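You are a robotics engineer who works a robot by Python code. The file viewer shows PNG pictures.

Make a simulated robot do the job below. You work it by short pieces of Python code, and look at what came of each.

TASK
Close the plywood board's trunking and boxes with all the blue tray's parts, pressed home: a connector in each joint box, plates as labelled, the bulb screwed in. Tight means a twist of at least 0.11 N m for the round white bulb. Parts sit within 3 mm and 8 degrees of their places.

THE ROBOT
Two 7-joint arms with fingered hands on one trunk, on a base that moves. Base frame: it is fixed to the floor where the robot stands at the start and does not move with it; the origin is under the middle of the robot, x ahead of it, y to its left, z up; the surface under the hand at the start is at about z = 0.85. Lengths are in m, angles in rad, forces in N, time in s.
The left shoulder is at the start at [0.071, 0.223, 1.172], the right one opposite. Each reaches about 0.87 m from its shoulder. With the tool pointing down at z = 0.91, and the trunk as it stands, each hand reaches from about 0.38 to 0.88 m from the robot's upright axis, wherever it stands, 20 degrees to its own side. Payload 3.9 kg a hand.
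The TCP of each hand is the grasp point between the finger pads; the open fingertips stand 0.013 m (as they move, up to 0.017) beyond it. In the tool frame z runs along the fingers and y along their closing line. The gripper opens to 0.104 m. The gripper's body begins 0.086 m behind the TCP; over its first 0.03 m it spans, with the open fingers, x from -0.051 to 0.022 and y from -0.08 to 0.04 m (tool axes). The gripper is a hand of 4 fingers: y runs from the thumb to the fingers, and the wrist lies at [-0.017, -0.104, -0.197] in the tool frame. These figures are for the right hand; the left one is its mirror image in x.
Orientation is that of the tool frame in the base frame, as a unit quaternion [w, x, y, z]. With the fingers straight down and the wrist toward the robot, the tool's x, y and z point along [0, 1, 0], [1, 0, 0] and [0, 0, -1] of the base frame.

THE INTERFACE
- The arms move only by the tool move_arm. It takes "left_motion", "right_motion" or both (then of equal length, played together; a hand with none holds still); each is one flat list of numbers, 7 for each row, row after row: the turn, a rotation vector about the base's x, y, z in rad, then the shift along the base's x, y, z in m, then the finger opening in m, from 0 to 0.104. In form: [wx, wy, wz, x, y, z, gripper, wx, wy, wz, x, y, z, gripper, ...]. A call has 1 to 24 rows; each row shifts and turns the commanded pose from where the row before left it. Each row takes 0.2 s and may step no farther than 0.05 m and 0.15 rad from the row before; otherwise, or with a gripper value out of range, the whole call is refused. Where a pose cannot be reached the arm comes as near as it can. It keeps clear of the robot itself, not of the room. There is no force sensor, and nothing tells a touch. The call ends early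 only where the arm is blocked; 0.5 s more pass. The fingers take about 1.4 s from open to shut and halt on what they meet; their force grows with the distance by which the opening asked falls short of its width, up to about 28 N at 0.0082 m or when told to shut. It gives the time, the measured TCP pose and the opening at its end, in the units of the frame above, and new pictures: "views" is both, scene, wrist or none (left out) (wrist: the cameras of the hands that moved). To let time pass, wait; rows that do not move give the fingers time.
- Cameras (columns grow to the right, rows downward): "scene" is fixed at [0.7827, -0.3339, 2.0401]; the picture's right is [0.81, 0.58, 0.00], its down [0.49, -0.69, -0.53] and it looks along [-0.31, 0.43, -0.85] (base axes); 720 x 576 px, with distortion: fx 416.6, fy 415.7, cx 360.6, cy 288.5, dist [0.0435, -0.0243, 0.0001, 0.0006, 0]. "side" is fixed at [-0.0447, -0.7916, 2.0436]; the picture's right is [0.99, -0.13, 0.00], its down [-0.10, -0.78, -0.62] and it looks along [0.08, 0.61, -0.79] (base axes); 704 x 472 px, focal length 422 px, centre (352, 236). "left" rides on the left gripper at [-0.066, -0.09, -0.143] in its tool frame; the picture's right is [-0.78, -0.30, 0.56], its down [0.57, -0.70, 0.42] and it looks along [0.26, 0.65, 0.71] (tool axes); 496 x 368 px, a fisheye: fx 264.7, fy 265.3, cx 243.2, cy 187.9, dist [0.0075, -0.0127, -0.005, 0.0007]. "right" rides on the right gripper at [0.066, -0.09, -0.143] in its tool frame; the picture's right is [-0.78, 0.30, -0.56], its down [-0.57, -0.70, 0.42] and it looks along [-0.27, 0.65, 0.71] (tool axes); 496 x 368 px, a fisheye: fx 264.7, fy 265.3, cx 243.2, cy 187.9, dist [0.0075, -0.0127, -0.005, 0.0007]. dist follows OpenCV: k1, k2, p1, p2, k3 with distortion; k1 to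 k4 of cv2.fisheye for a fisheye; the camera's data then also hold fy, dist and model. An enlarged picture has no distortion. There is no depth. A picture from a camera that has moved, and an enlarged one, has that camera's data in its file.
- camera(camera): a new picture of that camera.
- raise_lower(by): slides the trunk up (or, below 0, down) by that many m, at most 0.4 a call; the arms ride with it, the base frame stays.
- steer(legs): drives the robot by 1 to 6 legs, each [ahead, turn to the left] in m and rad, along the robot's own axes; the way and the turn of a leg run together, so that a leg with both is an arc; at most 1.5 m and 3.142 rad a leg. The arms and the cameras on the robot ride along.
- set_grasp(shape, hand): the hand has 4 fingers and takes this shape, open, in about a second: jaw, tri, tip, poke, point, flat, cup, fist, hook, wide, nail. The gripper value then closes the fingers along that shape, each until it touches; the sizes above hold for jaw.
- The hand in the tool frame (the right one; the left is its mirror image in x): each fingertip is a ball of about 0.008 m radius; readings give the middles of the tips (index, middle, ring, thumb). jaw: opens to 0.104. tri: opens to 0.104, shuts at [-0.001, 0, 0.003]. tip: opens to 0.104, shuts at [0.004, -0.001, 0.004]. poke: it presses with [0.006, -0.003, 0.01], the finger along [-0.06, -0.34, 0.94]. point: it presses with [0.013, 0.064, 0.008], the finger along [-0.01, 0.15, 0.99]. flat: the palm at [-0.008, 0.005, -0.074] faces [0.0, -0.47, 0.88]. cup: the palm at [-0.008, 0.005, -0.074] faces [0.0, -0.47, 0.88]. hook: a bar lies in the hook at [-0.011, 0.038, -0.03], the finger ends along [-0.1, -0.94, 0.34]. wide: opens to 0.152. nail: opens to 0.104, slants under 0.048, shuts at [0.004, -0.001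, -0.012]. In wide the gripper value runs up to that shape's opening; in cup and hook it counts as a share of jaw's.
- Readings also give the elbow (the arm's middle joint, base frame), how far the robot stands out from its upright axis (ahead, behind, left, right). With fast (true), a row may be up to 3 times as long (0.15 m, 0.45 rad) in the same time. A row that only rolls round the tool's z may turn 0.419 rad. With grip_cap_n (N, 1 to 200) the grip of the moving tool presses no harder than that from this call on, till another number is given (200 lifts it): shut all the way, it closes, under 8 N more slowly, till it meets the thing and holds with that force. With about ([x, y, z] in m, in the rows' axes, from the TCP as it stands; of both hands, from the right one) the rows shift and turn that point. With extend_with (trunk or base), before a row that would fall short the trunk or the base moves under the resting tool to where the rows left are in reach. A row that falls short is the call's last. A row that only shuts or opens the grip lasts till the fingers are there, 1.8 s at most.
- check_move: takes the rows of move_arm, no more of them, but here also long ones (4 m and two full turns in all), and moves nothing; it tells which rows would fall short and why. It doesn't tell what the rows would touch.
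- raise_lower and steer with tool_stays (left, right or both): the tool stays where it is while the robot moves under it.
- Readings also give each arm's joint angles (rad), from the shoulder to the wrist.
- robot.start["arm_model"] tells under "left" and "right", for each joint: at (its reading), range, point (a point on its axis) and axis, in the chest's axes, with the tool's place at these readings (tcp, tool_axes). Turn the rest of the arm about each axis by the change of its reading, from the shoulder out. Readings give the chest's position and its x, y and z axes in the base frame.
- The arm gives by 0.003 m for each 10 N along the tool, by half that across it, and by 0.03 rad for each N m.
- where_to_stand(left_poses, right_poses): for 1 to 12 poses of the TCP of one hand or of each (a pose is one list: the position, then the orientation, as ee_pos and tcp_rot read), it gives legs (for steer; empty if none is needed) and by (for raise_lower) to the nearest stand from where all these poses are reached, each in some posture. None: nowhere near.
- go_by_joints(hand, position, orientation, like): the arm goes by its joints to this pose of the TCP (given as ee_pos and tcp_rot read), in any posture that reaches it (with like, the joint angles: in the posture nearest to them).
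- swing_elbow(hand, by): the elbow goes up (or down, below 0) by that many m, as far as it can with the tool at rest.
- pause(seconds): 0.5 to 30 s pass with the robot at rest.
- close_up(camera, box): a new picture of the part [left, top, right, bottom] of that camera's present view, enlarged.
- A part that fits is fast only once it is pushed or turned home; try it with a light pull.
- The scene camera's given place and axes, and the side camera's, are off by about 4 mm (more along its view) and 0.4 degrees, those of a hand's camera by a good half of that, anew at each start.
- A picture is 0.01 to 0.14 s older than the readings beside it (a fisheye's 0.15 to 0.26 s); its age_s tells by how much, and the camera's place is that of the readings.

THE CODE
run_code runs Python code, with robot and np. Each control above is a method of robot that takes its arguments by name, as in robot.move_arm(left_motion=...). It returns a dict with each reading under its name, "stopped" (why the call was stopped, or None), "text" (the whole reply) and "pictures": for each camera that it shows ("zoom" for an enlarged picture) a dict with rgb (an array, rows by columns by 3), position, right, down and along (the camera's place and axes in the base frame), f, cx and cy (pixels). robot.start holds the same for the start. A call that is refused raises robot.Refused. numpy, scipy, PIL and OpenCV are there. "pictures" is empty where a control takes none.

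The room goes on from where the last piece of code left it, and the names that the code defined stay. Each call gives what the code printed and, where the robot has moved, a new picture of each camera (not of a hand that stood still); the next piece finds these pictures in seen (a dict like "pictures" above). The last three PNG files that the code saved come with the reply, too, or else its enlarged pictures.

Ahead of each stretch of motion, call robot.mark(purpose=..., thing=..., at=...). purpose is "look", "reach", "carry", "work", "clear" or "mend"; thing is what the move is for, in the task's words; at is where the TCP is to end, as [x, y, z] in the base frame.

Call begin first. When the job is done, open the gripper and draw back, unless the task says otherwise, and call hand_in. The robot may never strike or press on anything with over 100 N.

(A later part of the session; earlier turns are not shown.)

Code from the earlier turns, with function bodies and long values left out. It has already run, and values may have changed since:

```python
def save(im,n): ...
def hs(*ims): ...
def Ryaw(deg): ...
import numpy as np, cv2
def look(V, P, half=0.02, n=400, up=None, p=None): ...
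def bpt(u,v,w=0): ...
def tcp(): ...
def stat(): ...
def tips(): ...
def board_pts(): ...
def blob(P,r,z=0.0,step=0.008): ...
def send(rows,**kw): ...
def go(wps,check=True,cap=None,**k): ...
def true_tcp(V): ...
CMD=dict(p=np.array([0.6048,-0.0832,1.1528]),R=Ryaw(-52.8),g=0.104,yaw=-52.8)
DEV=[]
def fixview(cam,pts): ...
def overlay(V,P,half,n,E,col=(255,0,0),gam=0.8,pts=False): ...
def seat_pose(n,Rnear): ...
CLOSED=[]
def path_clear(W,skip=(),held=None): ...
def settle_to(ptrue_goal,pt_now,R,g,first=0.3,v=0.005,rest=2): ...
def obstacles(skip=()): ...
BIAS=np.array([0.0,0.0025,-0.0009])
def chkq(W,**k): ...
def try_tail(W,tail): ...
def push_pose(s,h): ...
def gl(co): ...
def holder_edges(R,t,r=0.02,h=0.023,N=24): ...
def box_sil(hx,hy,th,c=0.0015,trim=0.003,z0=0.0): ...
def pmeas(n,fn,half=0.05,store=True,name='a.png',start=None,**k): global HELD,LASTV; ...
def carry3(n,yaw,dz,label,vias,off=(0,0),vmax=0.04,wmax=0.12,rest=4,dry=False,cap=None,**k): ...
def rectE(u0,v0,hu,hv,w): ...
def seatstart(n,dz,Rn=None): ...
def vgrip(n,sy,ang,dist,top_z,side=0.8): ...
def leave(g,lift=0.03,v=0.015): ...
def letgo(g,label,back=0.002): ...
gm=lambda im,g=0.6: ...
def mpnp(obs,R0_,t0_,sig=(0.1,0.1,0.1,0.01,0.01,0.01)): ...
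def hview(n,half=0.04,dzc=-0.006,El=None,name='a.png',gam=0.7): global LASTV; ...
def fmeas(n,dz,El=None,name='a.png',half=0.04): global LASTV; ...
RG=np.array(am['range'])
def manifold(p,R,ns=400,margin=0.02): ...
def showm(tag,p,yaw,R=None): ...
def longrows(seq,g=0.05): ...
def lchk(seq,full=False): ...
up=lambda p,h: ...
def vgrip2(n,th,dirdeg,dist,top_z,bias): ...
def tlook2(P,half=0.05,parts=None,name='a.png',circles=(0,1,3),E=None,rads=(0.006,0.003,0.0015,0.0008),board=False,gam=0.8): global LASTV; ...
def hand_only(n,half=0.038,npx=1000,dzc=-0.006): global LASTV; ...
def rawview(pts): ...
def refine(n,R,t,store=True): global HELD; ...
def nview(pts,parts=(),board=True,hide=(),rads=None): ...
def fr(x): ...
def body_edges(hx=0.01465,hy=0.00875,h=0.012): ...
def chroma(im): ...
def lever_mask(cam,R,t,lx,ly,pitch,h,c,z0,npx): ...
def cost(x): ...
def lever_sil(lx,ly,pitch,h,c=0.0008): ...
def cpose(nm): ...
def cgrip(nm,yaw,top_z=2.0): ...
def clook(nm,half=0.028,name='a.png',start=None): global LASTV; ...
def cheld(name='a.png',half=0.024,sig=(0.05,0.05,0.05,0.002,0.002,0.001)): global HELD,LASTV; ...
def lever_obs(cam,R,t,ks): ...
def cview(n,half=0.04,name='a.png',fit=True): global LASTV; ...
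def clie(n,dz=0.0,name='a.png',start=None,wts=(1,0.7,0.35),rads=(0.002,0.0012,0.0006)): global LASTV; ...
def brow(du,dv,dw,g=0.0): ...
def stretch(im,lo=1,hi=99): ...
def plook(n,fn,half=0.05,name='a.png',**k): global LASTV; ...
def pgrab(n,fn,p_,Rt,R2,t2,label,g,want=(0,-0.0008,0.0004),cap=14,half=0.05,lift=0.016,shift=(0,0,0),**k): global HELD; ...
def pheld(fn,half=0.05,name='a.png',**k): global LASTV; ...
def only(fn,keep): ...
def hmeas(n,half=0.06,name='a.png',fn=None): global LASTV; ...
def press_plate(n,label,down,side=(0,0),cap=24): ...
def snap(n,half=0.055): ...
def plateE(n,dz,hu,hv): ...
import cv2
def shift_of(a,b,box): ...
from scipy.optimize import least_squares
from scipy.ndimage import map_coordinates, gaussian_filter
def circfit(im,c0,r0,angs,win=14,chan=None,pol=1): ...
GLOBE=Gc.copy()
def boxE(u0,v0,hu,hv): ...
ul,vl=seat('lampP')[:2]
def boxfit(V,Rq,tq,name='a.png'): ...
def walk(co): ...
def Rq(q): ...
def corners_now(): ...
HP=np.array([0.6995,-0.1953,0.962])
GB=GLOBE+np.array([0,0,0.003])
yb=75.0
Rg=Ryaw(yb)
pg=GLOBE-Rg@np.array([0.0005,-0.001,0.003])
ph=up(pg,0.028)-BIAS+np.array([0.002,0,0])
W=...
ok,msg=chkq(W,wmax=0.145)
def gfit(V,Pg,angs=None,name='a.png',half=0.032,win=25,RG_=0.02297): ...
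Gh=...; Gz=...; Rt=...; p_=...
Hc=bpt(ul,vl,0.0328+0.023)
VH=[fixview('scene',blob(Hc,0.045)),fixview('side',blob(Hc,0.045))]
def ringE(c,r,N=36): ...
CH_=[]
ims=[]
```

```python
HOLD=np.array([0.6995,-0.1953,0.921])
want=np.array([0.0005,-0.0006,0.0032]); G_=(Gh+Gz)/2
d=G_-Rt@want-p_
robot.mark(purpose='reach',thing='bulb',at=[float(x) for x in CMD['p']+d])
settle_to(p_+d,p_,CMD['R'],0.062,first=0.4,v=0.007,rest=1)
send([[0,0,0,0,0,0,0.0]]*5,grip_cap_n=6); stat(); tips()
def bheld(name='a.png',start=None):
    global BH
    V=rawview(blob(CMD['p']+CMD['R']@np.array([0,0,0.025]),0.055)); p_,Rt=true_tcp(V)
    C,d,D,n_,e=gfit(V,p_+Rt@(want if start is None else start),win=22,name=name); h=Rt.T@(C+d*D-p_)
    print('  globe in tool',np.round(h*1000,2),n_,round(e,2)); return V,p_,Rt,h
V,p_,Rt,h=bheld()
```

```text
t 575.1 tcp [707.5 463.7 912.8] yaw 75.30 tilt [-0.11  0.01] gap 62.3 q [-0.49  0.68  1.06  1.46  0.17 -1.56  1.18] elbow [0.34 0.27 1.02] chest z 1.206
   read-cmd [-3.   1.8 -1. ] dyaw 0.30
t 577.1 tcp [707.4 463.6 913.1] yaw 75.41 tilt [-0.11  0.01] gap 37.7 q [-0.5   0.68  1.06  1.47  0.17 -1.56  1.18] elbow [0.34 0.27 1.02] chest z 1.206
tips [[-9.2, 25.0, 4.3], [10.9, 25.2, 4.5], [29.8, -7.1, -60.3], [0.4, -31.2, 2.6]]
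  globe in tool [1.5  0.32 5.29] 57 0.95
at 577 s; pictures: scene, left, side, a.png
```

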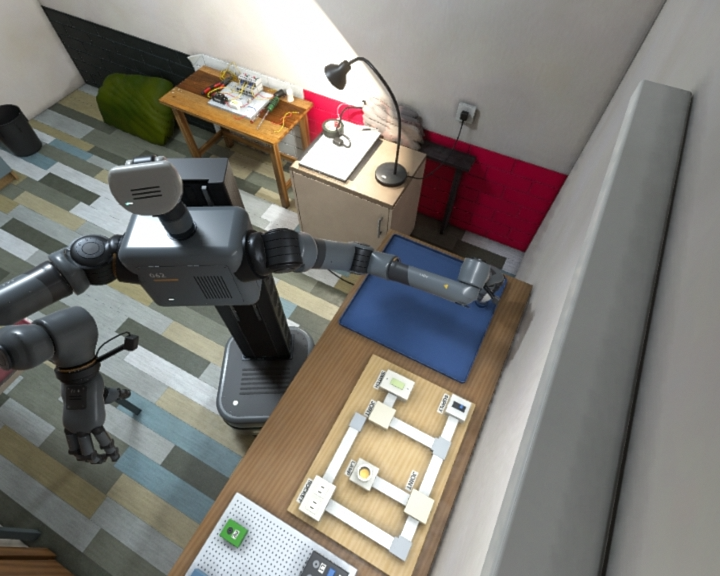

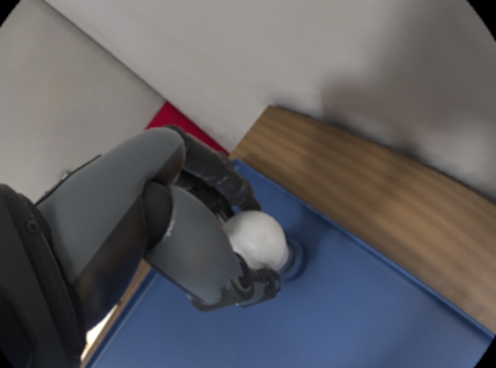

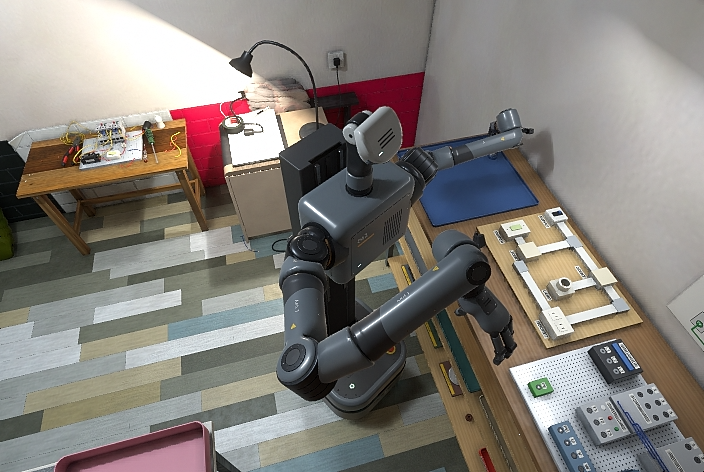

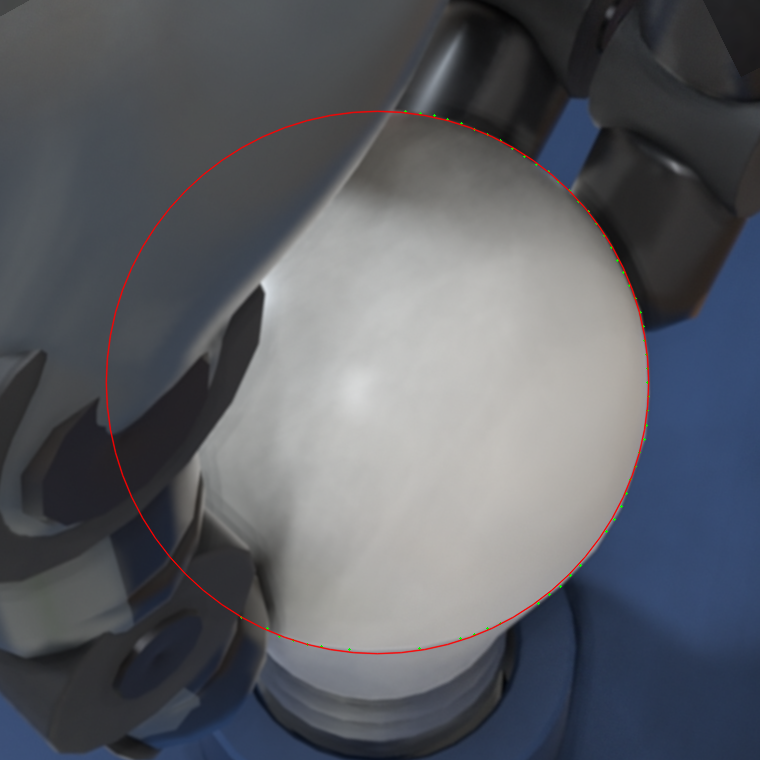

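```python
robot.mark(purpose='carry',thing='bulb',at=[float(x) for x in up(CMD['p'],0.04)])
go([(up(CMD['p'],0.015),CMD['R'],0.0,0.005,CMD['yaw']),(up(CMD['p'],0.04),CMD['R'],0.0,0.012,CMD['yaw'])],rest=3); tips()
V,p_,Rt,h=bheld(name='b.png')
Pc=p_+Rt@np.array([0.0004,-0.001,0.003+0.03])
VBs=[V,fixview('scene',blob(Pc,0.06)),fixview('side',blob(Pc,0.06))]
save(hs(*[look(W_,Pc,0.05,660,up=(0,0,1))[0] for W_ in VBs]),'a.png')
```

```text
t 579.2 tcp [707.8 464.6 953.8] yaw 75.41 tilt [-0.11  0.01] gap 37.4 q [-0.5   0.73  1.11  1.5   0.19 -1.64  1.14] elbow [0.35 0.28 1.03] chest z 1.206
   read-cmd [-2.7  2.7  0. ] dyaw 0.41
tips [[-9.2, 25.0, 4.3], [10.9, 25.2, 4.5], [30.2, -4.7, -62.0], [0.4, -31.2, 2.6]]
  globe in tool [1.62 0.37 5.76] 70 1.02
at 579 s; pictures: scene, left, side, b.png, a.png
```

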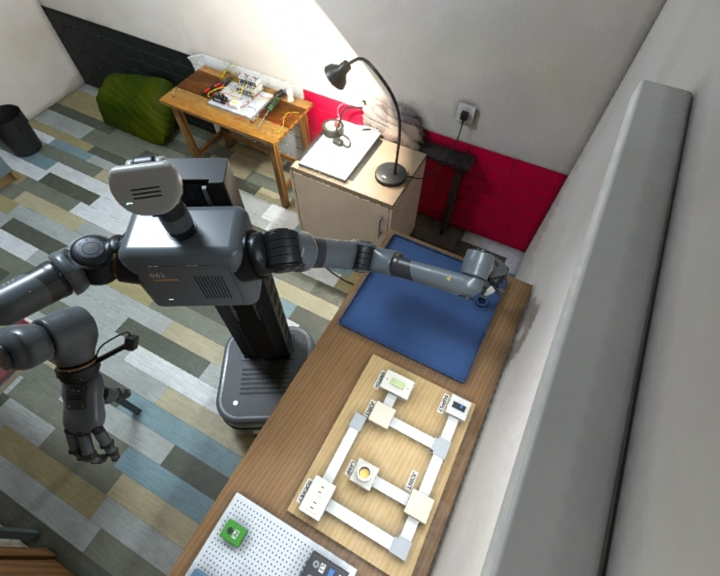

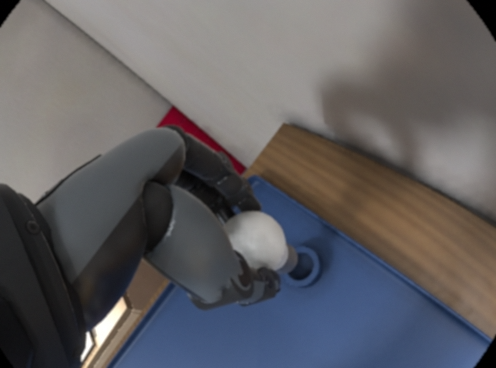

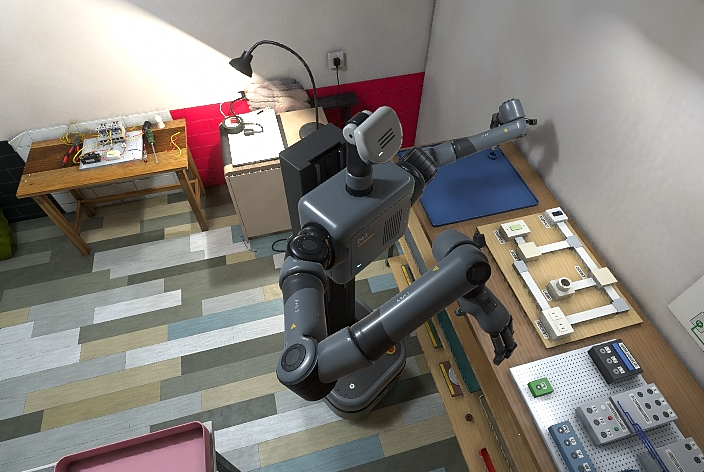

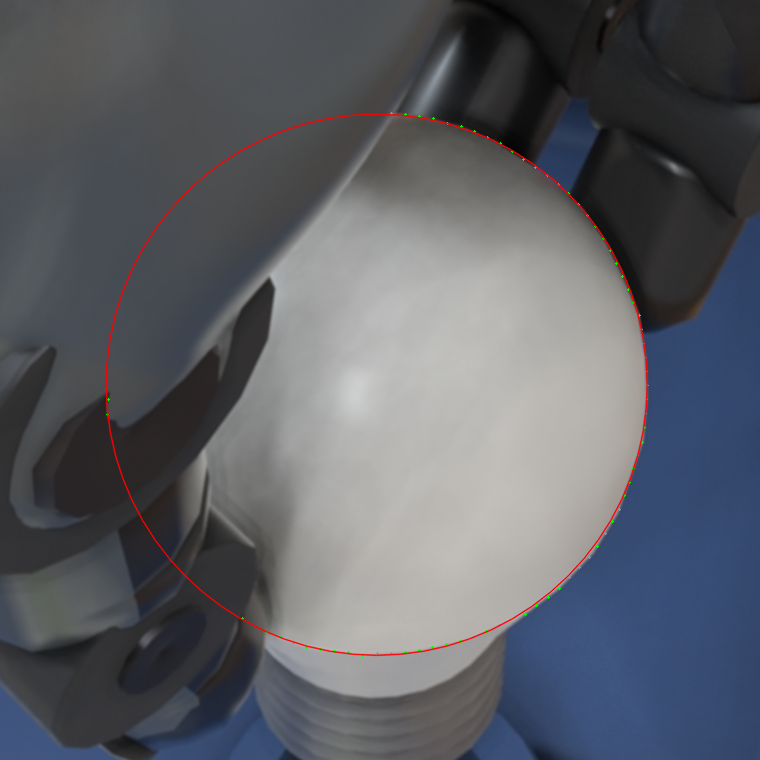

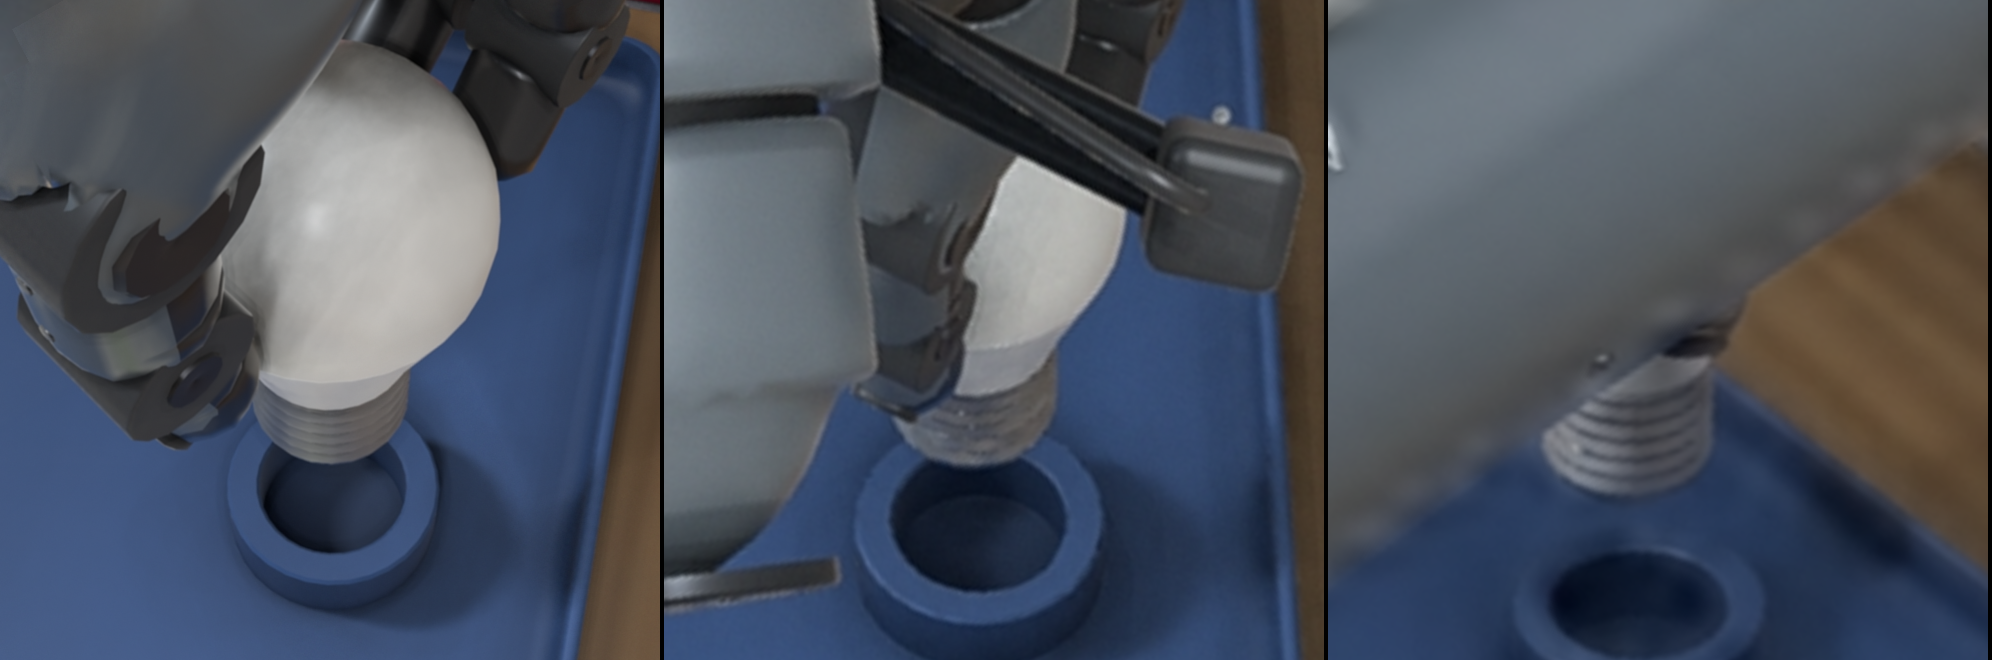

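```python
BULB_IN_TRAY=False
BH=np.array([0.0004,-0.0011,0.003])
y0=75.0; Rg=Ryaw(y0)
ph=up(HOLD,0.057+0.004)-Rg@BH-np.array([-0.0024,0.0012,-0.0003])
W=[(up(CMD['p'],0.03)+np.array([0,-0.01,0]),CMD['R'],0.0,0.03,CMD['yaw']),(np.array([0.72,0.25,1.01]),y0,0.0),(np.array([0.72,0.0,1.015]),y0,0.0),(up(ph,0.025),Rg,0.0,0.04,y0),(up(ph,0.01),Rg,0.0,0.015,y0),(ph,Rg,0.0,0.007,y0)]
ok,msg=chkq(W,vmax=0.04); print(ok,msg)
if ok:
    robot.mark(purpose='carry',thing='bulb',at=[float(x) for x in ph])
    go(W,check=False,rest=4,vmax=0.04); tips()
    Pc=up(HOLD,0.012)
    V=nview(np.concatenate([blob(up(HOLD,0.03),0.06),board_pts()]),hide=('lampP',)); p_,Rt=true_tcp(V)
    LASTV=[V,fixview('scene',blob(Pc,0.06)),fixview('side',blob(Pc,0.06))]
    G=p_+Rt@BH; print('globe - holder axis',np.round((G-HOLD)*1000,2))
    E=ringE(HOLD,0.0194)+ringE(HOLD,0.0140)+ringE(G+Rt@np.array([0,0,0.05]),0.013)
    save(hs(*[np.ascontiguousarray(overlay(W_,Pc,0.04,660,E,gam=0.8)) for W_ in LASTV]),'a.png')
    save(hs(*[look(W_,Pc,0.04,660,up=(0,0,1))[0] for W_ in LASTV]),'b.png')
```

```text
True 
t 586.1 tcp [ 699.6 -194.3  984.9] yaw 74.94 tilt [0.24 0.08] gap 36.7 q [ 0.93 -0.12  0.76  1.26 -1.27 -2.    1.52] elbow [ 0.37 -0.17  1.04] chest z 1.206
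   read-cmd [-3.   1.2 -0.4] dyaw -0.06
tips [[-9.2, 25.0, 4.3], [11.1, 25.3, 5.0], [29.6, -3.3, -63.8], [-1.2, -29.8, 2.2]]
L209 174 med 0.108 d [ 2.09 -9.6   2.9  -0.16  1.51 -0.54]
L209 seen-cmd [-1.17 -1.1  -0.19] rot [8.2 6.1 0.8]
globe - holder axis [ 1.21 -2.27 61.11]
at 586 s; pictures: scene, left, side, a.png, b.png
```

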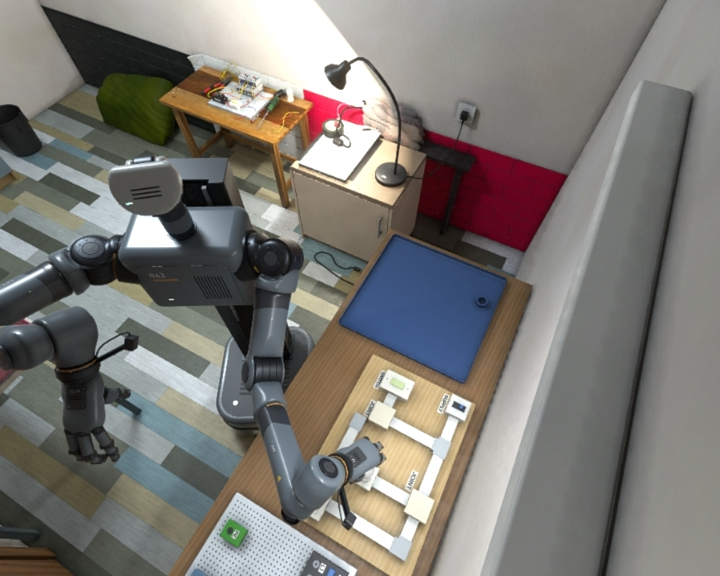

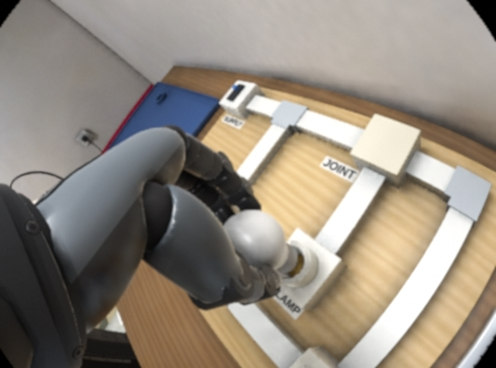

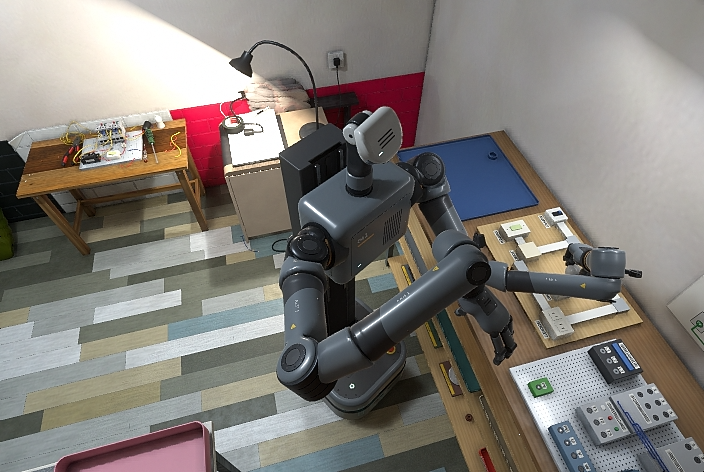

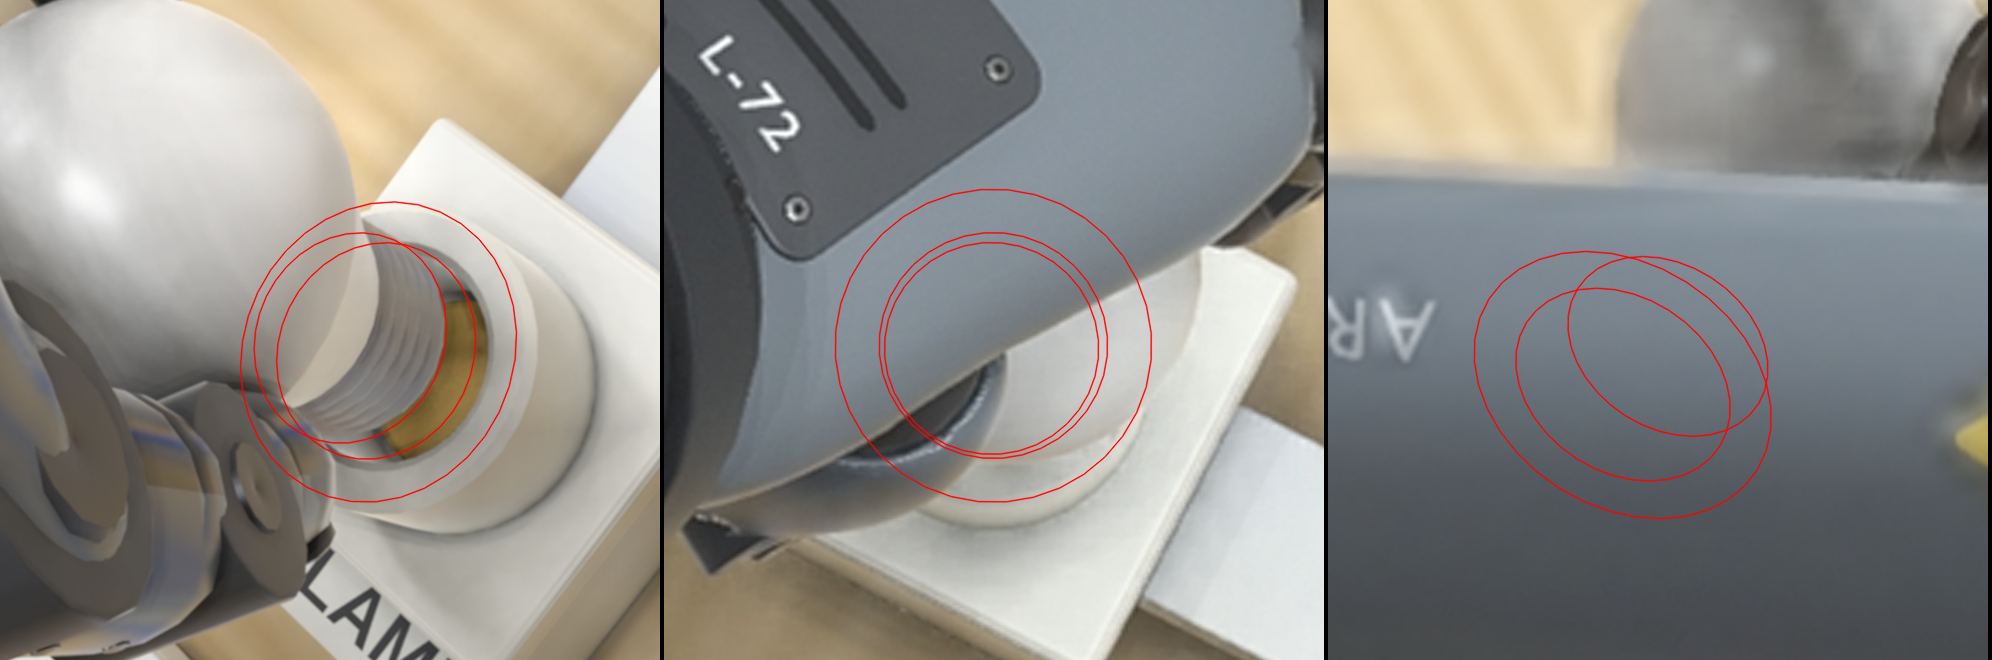

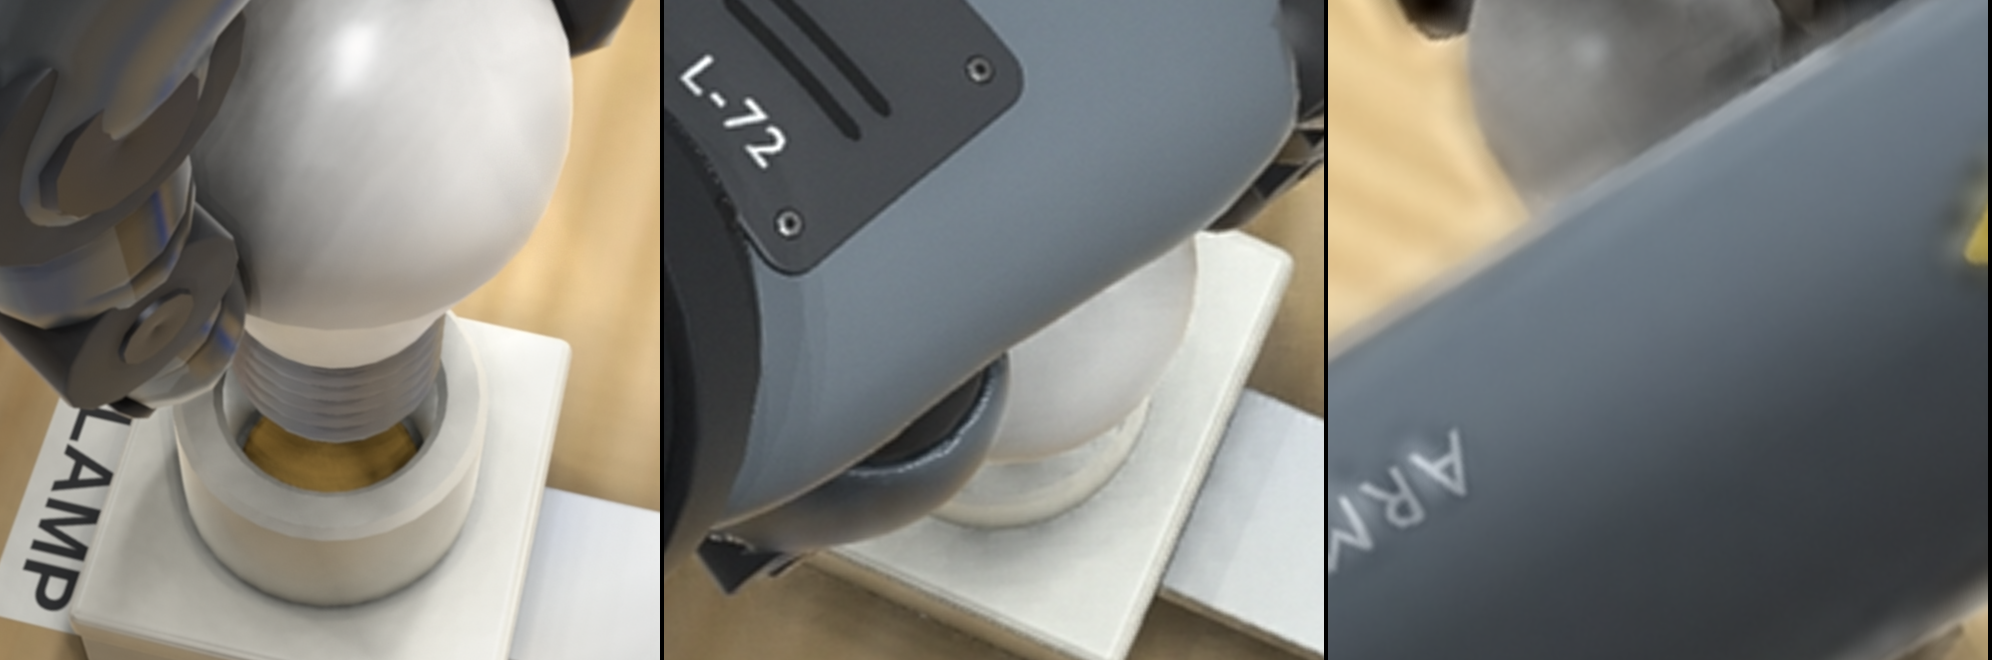

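```python
def tview(V,q=(0,0,0.045),half=0.03,n=900):
    """a view fixed to the tool; the camera is given in tool axes"""
    p,R=true_tcp(V); im,cam=look(V,p+R@np.array(q),half,n,up=-R[:,2])
    ct=dict(cam); ct['position']=R.T@(cam['position']-p)
    for k in ('right','down','along'): ct[k]=R.T@cam[k]
    return im,ct
ia,ca=tview(VBs[0]); ib,cb=tview(V)
save(hs(ia,ib),'a.png'); print(ca['position'],cb['position'])
```

```text
[-0.0638 -0.0878 -0.1434] [-0.0638 -0.0878 -0.1434]
at 586 s; pictures: a.png
```

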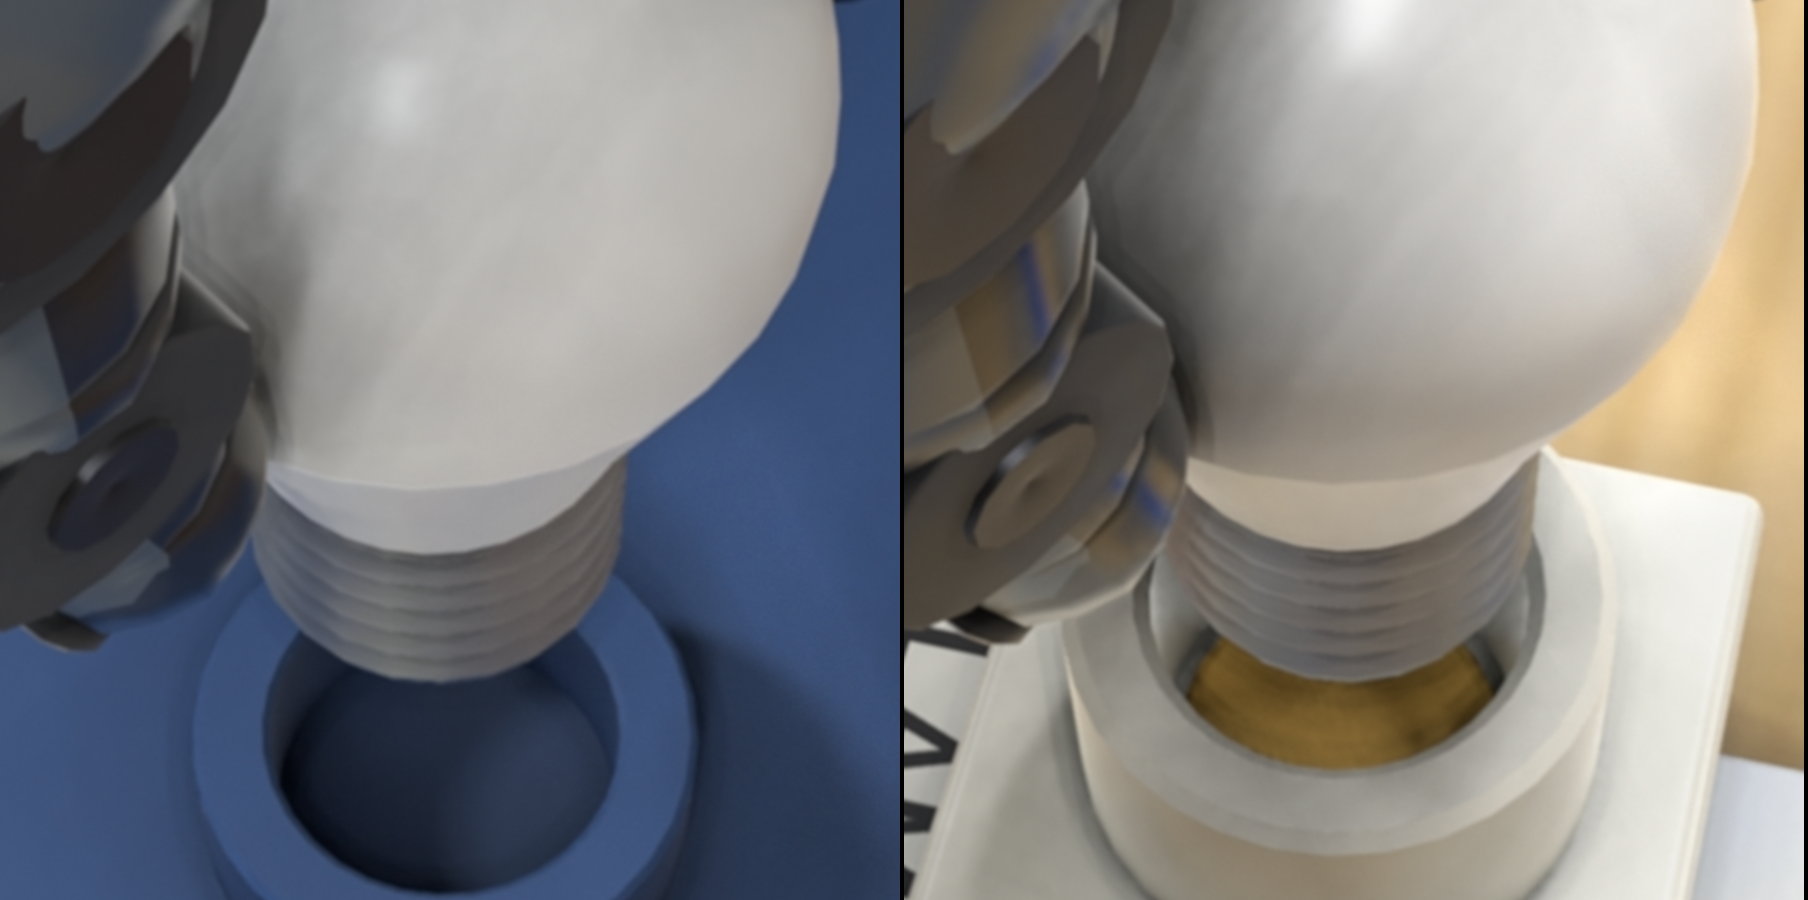

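```python
def pj(c,P):
    d=np.asarray(P)-c['position']; z=d@c['along']; return np.stack([c['cx']+c['f']*(d@c['right'])/z,c['cy']+c['f']*(d@c['down'])/z],-1)
def bz(c,uv,z):
    uv=np.atleast_2d(np.array(uv,float)); d=c['along']+((uv[:,:1]-c['cx'])*c['right']+(uv[:,1:]-c['cy'])*c['down'])/c['f']
    return c['position']+d*((z-c['position'][2])/d[:,2:])
def circ3(c,uv,z):
    P=bz(c,uv,z)[:,:2]*1000; o=least_squares(lambda x:np.hypot(*(P-x[:2]).T)-x[2],[0,0,15]); return np.round(o.x,2),round(float(np.abs(o.fun).max()),2)
def snapedge(im,c,x0,z,angs,win=8,chan=None,pol=0):
    g=gaussian_filter(im.astype(float).mean(2) if chan is None else chan(im),1.5); out=[]
    for a in angs:
        s=np.arange(-win,win+0.01,0.25)/15000; P=np.array([x0[0]/1000,x0[1]/1000,z])+(x0[2]/1000+s)[:,None]*np.array([np.cos(a),np.sin(a),0])
        uv=pj(c,P)
        if uv.min()<2 or uv.max()>im.shape[0]-3: continue
        v=map_coordinates(g,[uv[:,1],uv[:,0]],order=1); gr=np.gradient(v); gr=abs(gr) if pol==0 else gr*pol; k=int(np.argmax(gr))
        if 0<k<len(s)-1: out.append(uv[k])
    return np.array(out)
a0=np.arctan2(cb['position'][1],cb['position'][0])
mouth=[(229,600),(240,660),(300,730),(436,772),(560,735),(625,660),(642,590)]
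outer=[(159,630),(190,730),(290,823),(436,854),(585,820),(690,710),(711,600)]
capb=[(280,585),(330,648),(442,681),(555,648),(612,575)]
for z in (0.063,0.0645,0.066):
    x0,_=circ3(cb,mouth,z); m=snapedge(ib,cb,x0,z,a0+np.radians(np.arange(-85,86,5)),pol=1); x1,_=circ3(cb,outer,z+0.001)
    print(z,'mouth',circ3(cb,m,z),'outer',x1)
for z in (0.053,0.055,0.057):
    x0,_=circ3(cb,capb,z); m=snapedge(ib,cb,x0,z,a0+np.radians(np.arange(-50,51,5)),chan=chroma,pol=1); print(z,'cap',x0,circ3(cb,m,z))
print('TCP z seen',p_[2],'read',tcp()[2])
# the cap's own size, from the views over the tray
for uv in [(255,540),(622,540)]: print(bz(ca,uv,0.053))
```

```text
0.063 mouth (array([ 0.81, -0.73, 14.98]), 0.65) outer [ 0.03 -1.8  19.82]
0.0645 mouth (array([ 1.28, -0.1 , 15.09]), 0.65) outer [ 0.49 -1.18 19.96]
0.066 mouth (array([ 1.75,  0.51, 15.19]), 0.64) outer [ 0.95 -0.56 20.11]
0.053 cap [-0.3  -1.16 12.16] (array([-0.15, -1.06, 12.3 ]), 0.37)
0.055 cap [ 0.35 -0.28 12.28] (array([ 0.49, -0.18, 12.43]), 0.38)
0.057 cap [ 0.99  0.6  12.41] (array([ 1.15,  0.71, 12.56]), 0.37)
TCP z seen 0.9851115324555917 read 0.9849
[[ 0.0093 -0.0099  0.053 ]]
[[-0.011   0.0049  0.053 ]]
at 586 s; pictures: none, as the robot has not moved
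```

```python
s=CMD['R']@np.array([0.0002,-0.0005,0])
print(chkq([(up(CMD['p'],-0.026),CMD['R'],0.0,0.004,CMD['yaw'])]))
robot.mark(purpose='carry',thing='bulb, into the lamp holder',at=[float(x) for x in up(CMD['p'],-0.02)])
rows=[[0,0,0,float(s[0]),float(s[1]),-0.004,0.0]]+[[0,0,0,0,0,-0.003,0.0]]*4+[[0,0,0,0,0,0,0.0]]*3
send(rows); stat(); tips(); print('dev',np.round(DEV[-1]*1000,1))
def bview(name='a.png',prev=None):
    V=rawview(blob(CMD['p']+CMD['R']@np.array([0,0,0.03]),0.055)); im,ct=tview(V,(0,0,0.03),0.04,900)
    save(im if prev is None else hs(prev,im),name); return V,im,ct
i0,c0_=tview(V,(0,0,0.03),0.04,900)
V1,i1,c1_=bview(prev=i0)
```

```text
(True, '')
t 587.8 tcp [ 699.  -193.9  969.5] yaw 74.94 tilt [0.13 0.1 ] gap 36.6 q [ 0.88 -0.11  0.71  1.26 -1.21 -2.    1.55] elbow [ 0.36 -0.16  1.03] chest z 1.206
tips [[-9.2, 25.0, 4.3], [11.1, 25.3, 5.0], [29.6, -3.3, -63.8], [0.0, -29.1, 2.8]]
dev [-3.2  2.1  0.2]
at 588 s; pictures: scene, left, side, a.png
```

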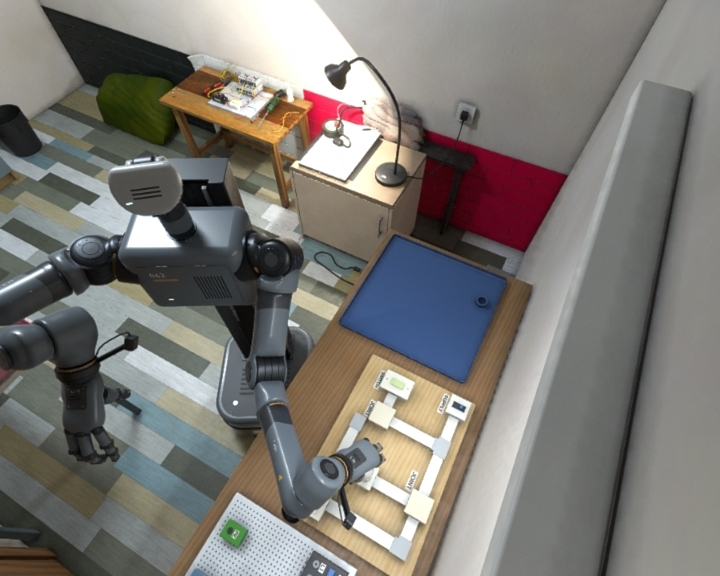

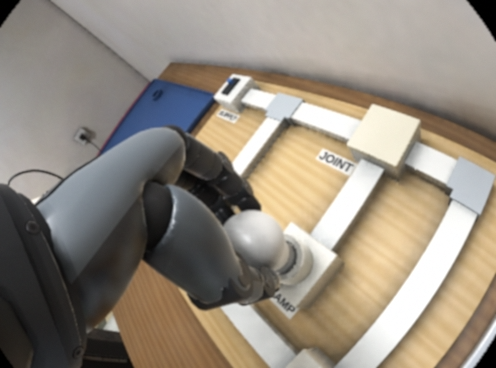

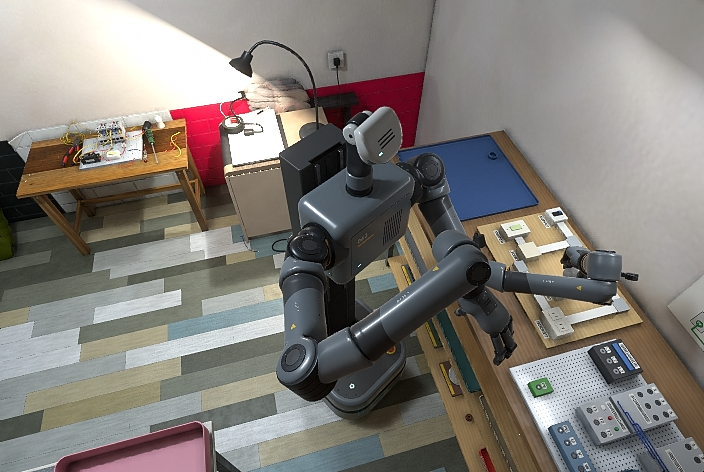

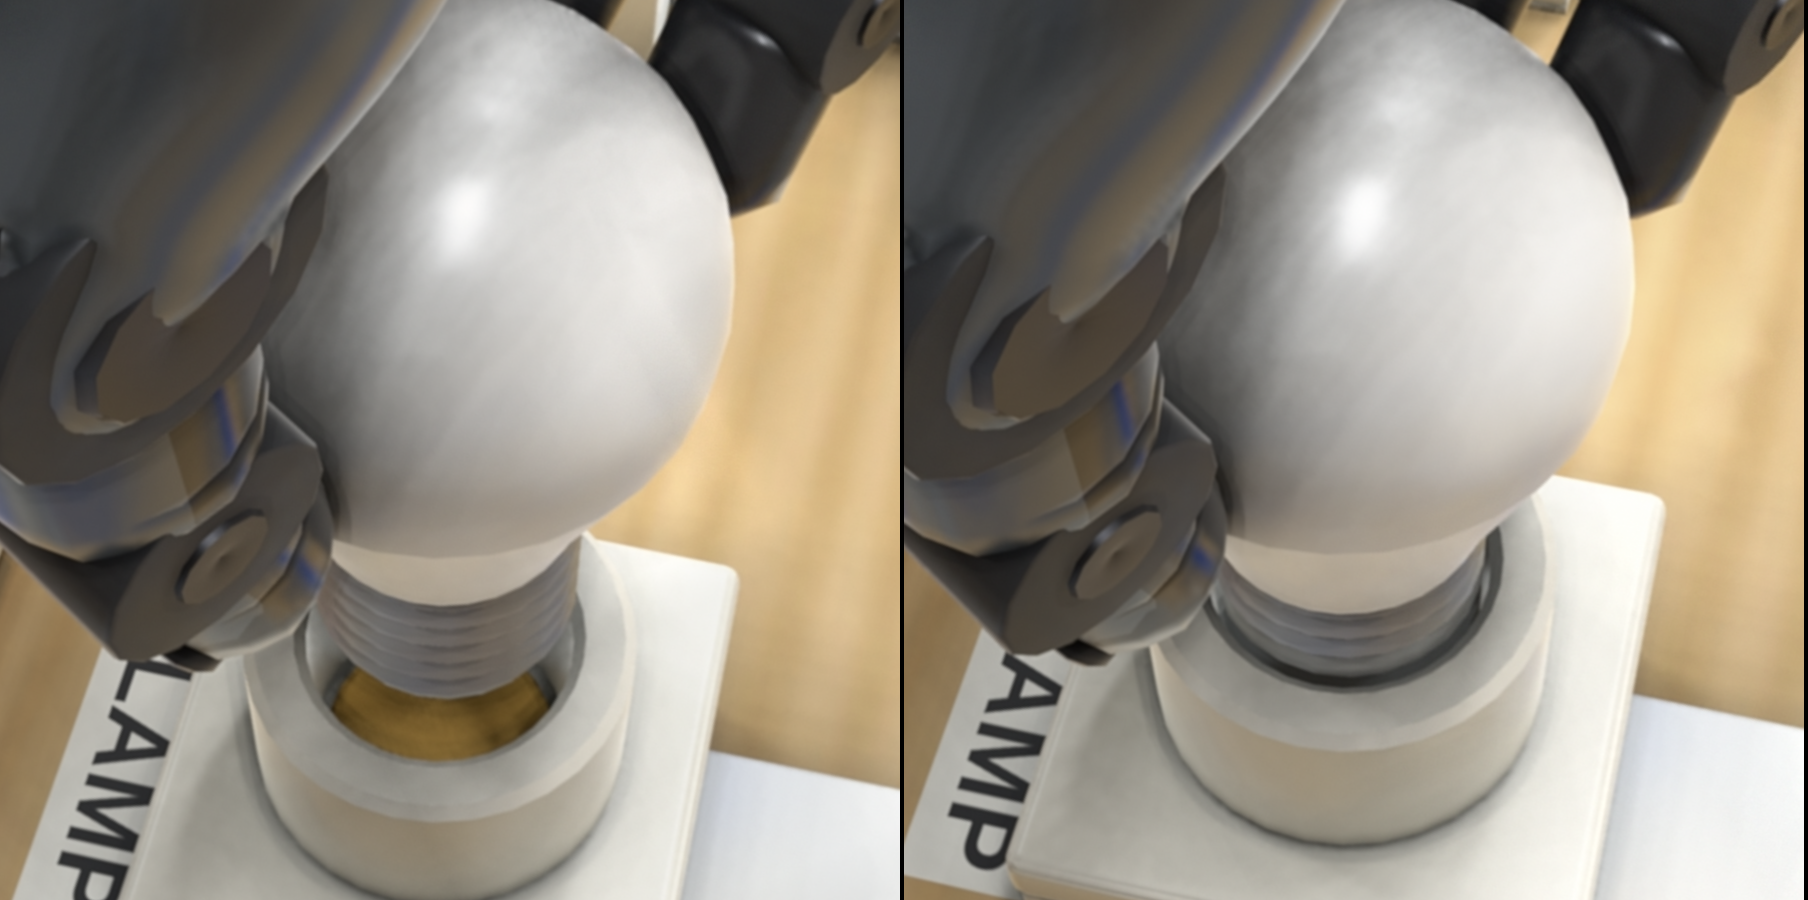

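```python
send([[0,0,0,0,0,-0.0025,0.0]]*2+[[0,0,0,0,0,0,0.0]]*3); stat(); tips(); print('dev',np.round(DEV[-1]*1000,1))
V2,i2,c2_=bview(prev=i1)
```

```text
t 588.9 tcp [ 700.3 -193.3  967.8] yaw 74.94 tilt [ 0.1  -0.13] gap 36.8 q [ 0.88 -0.11  0.71  1.26 -1.21 -2.    1.56] elbow [ 0.37 -0.17  1.03] chest z 1.205
tips [[-9.2, 25.0, 4.3], [11.1, 25.3, 5.0], [29.6, -3.3, -63.8], [0.0, -29.1, 2.8]]
dev [-1.9  2.7  3.5]
at 589 s; pictures: scene, side, a.png
```

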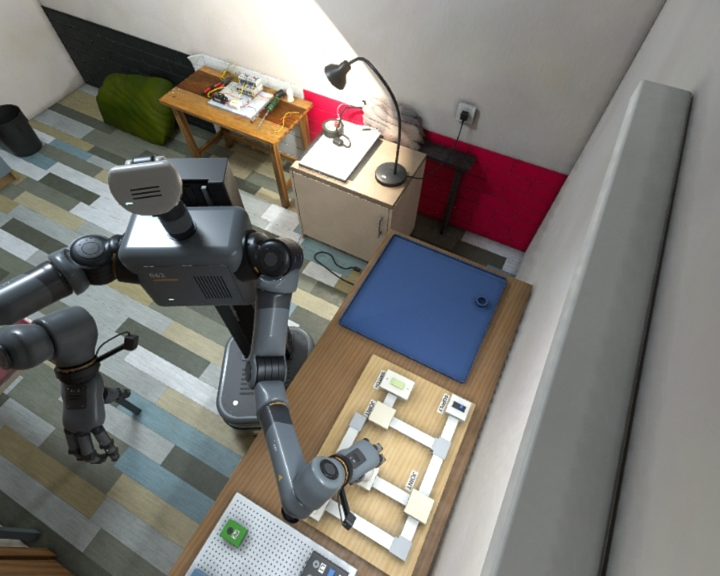

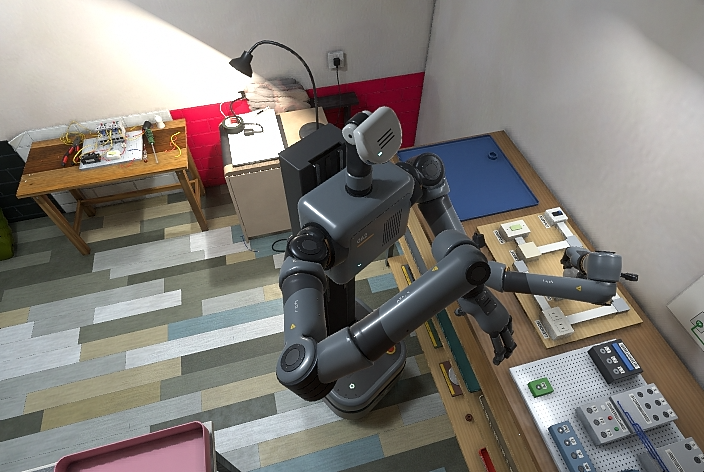

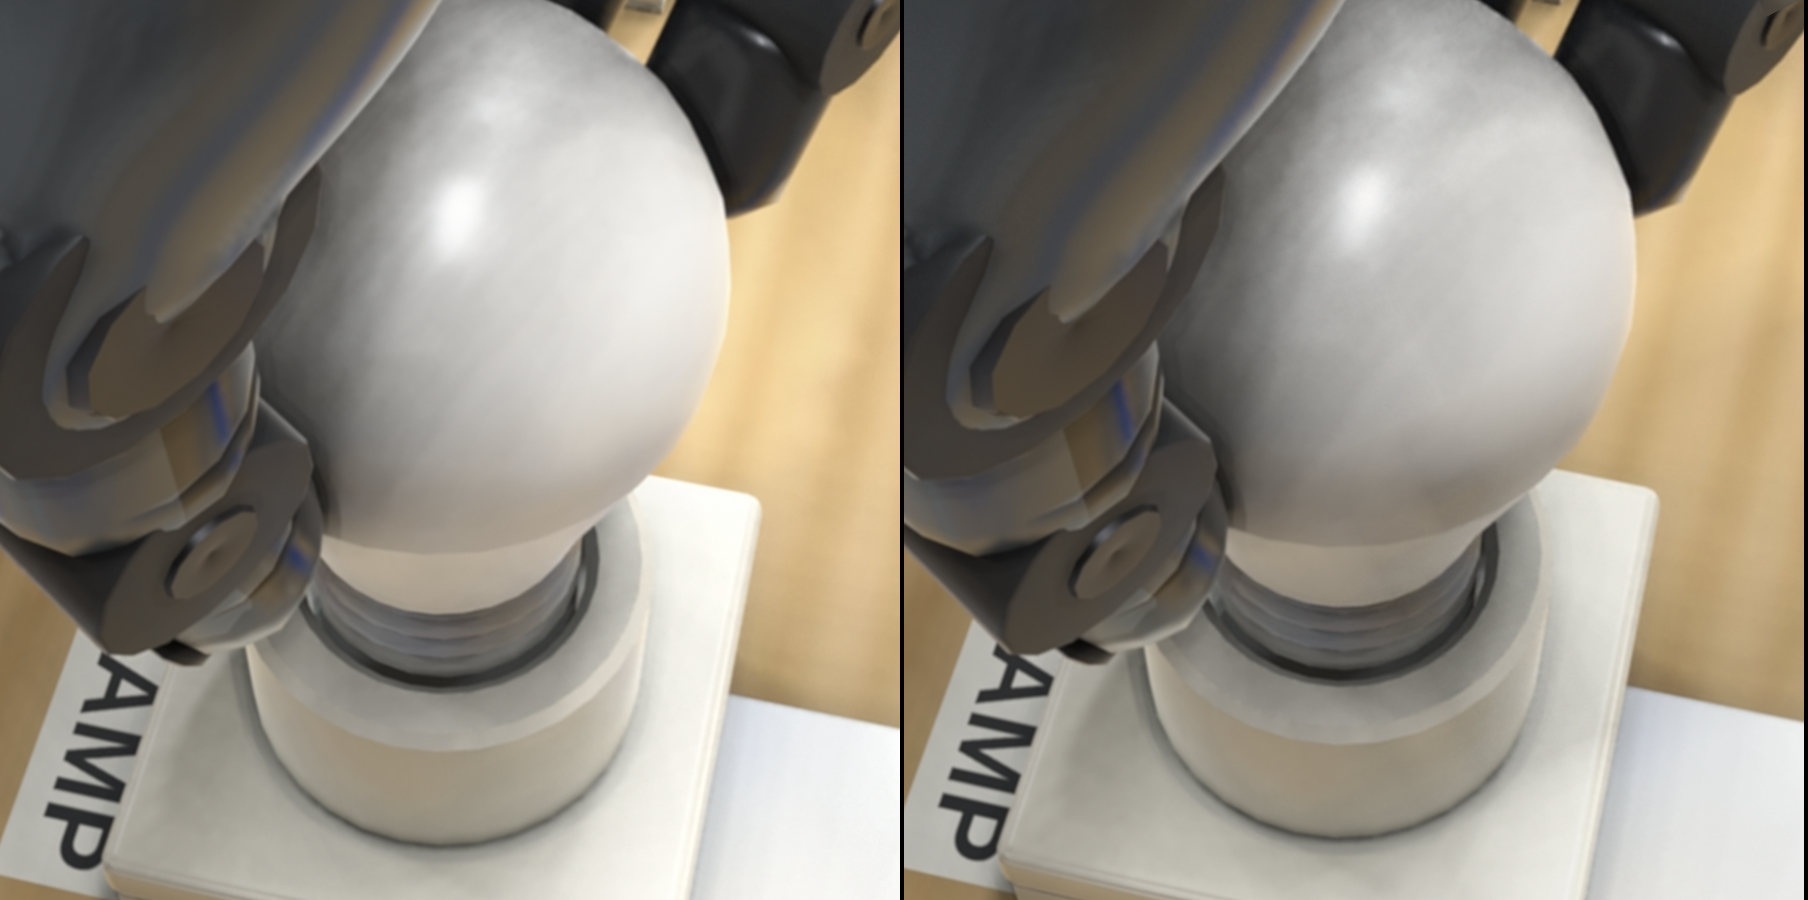

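```python
def hfit(V,ztop=None,name='a.png',prev=None,start=(0.5,-0.7),show=True):
    """holder axis and globe in tool axes, from one hand view"""
    im,ct=tview(V,(0,0,0.03),0.04,900); a0=np.arctan2(ct['position'][1],ct['position'][0])
    zt=(tcp()[2]-0.9197) if ztop is None else ztop; zb=zt+0.0232
    x=np.array([start[0],start[1],20.1])
    for w in (30,12,5):
        m=snapedge(im,ct,x,zb,a0+np.radians(np.arange(-55,56,4)),win=w,chan=lambda i:gaussian_filter(i.astype(float).mean(2),1.0),pol=1)
        P=bz(ct,m,zb)[:,:2]*1000; o=least_squares(lambda y:np.hypot(*(P-y).T)-20.5,x[:2],loss='soft_l1',f_scale=0.1); x[:2]=o.x; x[2]=20.5
    # globe: right half of its outline, with the known size
    ig,cg=tview(V,(0,0,0.002),0.032,760); c,r,pts,e=circfit(ig,(380,380),0.02297/0.032*380,np.radians(np.arange(-80,50,3)),win=30,pol=0)
    def res(h):
        d=cg['along']+((pts[:,:1]-cg['cx'])*cg['right']+(pts[:,1:]-cg['cy'])*cg['down'])/cg['f']; d/=np.linalg.norm(d,axis=1)[:,None]
        v=np.array(h)/1000-cg['position']; return np.linalg.norm(np.cross(d,v),axis=1)*1000-23.05
    og=least_squares(lambda y:np.r_[res(y),(y[:2]-x[:2])*0.3],[x[0],x[1],2.0],loss='soft_l1',f_scale=0.1)
    o_=np.ascontiguousarray(im.copy())
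    for q in m: cv2.circle(o_,(int(round(q[0])),int(round(q[1]))),1,(0,255,0),-1)
    if show: save(o_ if prev is None else hs(prev,o_),name)
    print('  holder axis in tool',np.round(x[:2],2),len(m),'res %.2f'%np.median(abs(o.fun)),' globe',np.round(og.x,2),' globe above holder top %.2f'%(zt*1000-og.x[2]))
    return x[:2]/1000,og.x/1000,im
for V_,z_ in ((V1,0.9695),(V2,0.9678)): ax,gl,_=hfit(V_,z_-0.9197)
```

```text
holder axis in tool [ 0.58 -0.12] 28 res 0.04  globe [ 0.94 -0.31  4.22]  globe above holder top 45.58
  holder axis in tool [ 1.16 -0.41] 28 res 0.02  globe [ 0.89 -0.35  2.92]  globe above holder top 45.18
at 589 s; pictures: a.png
```

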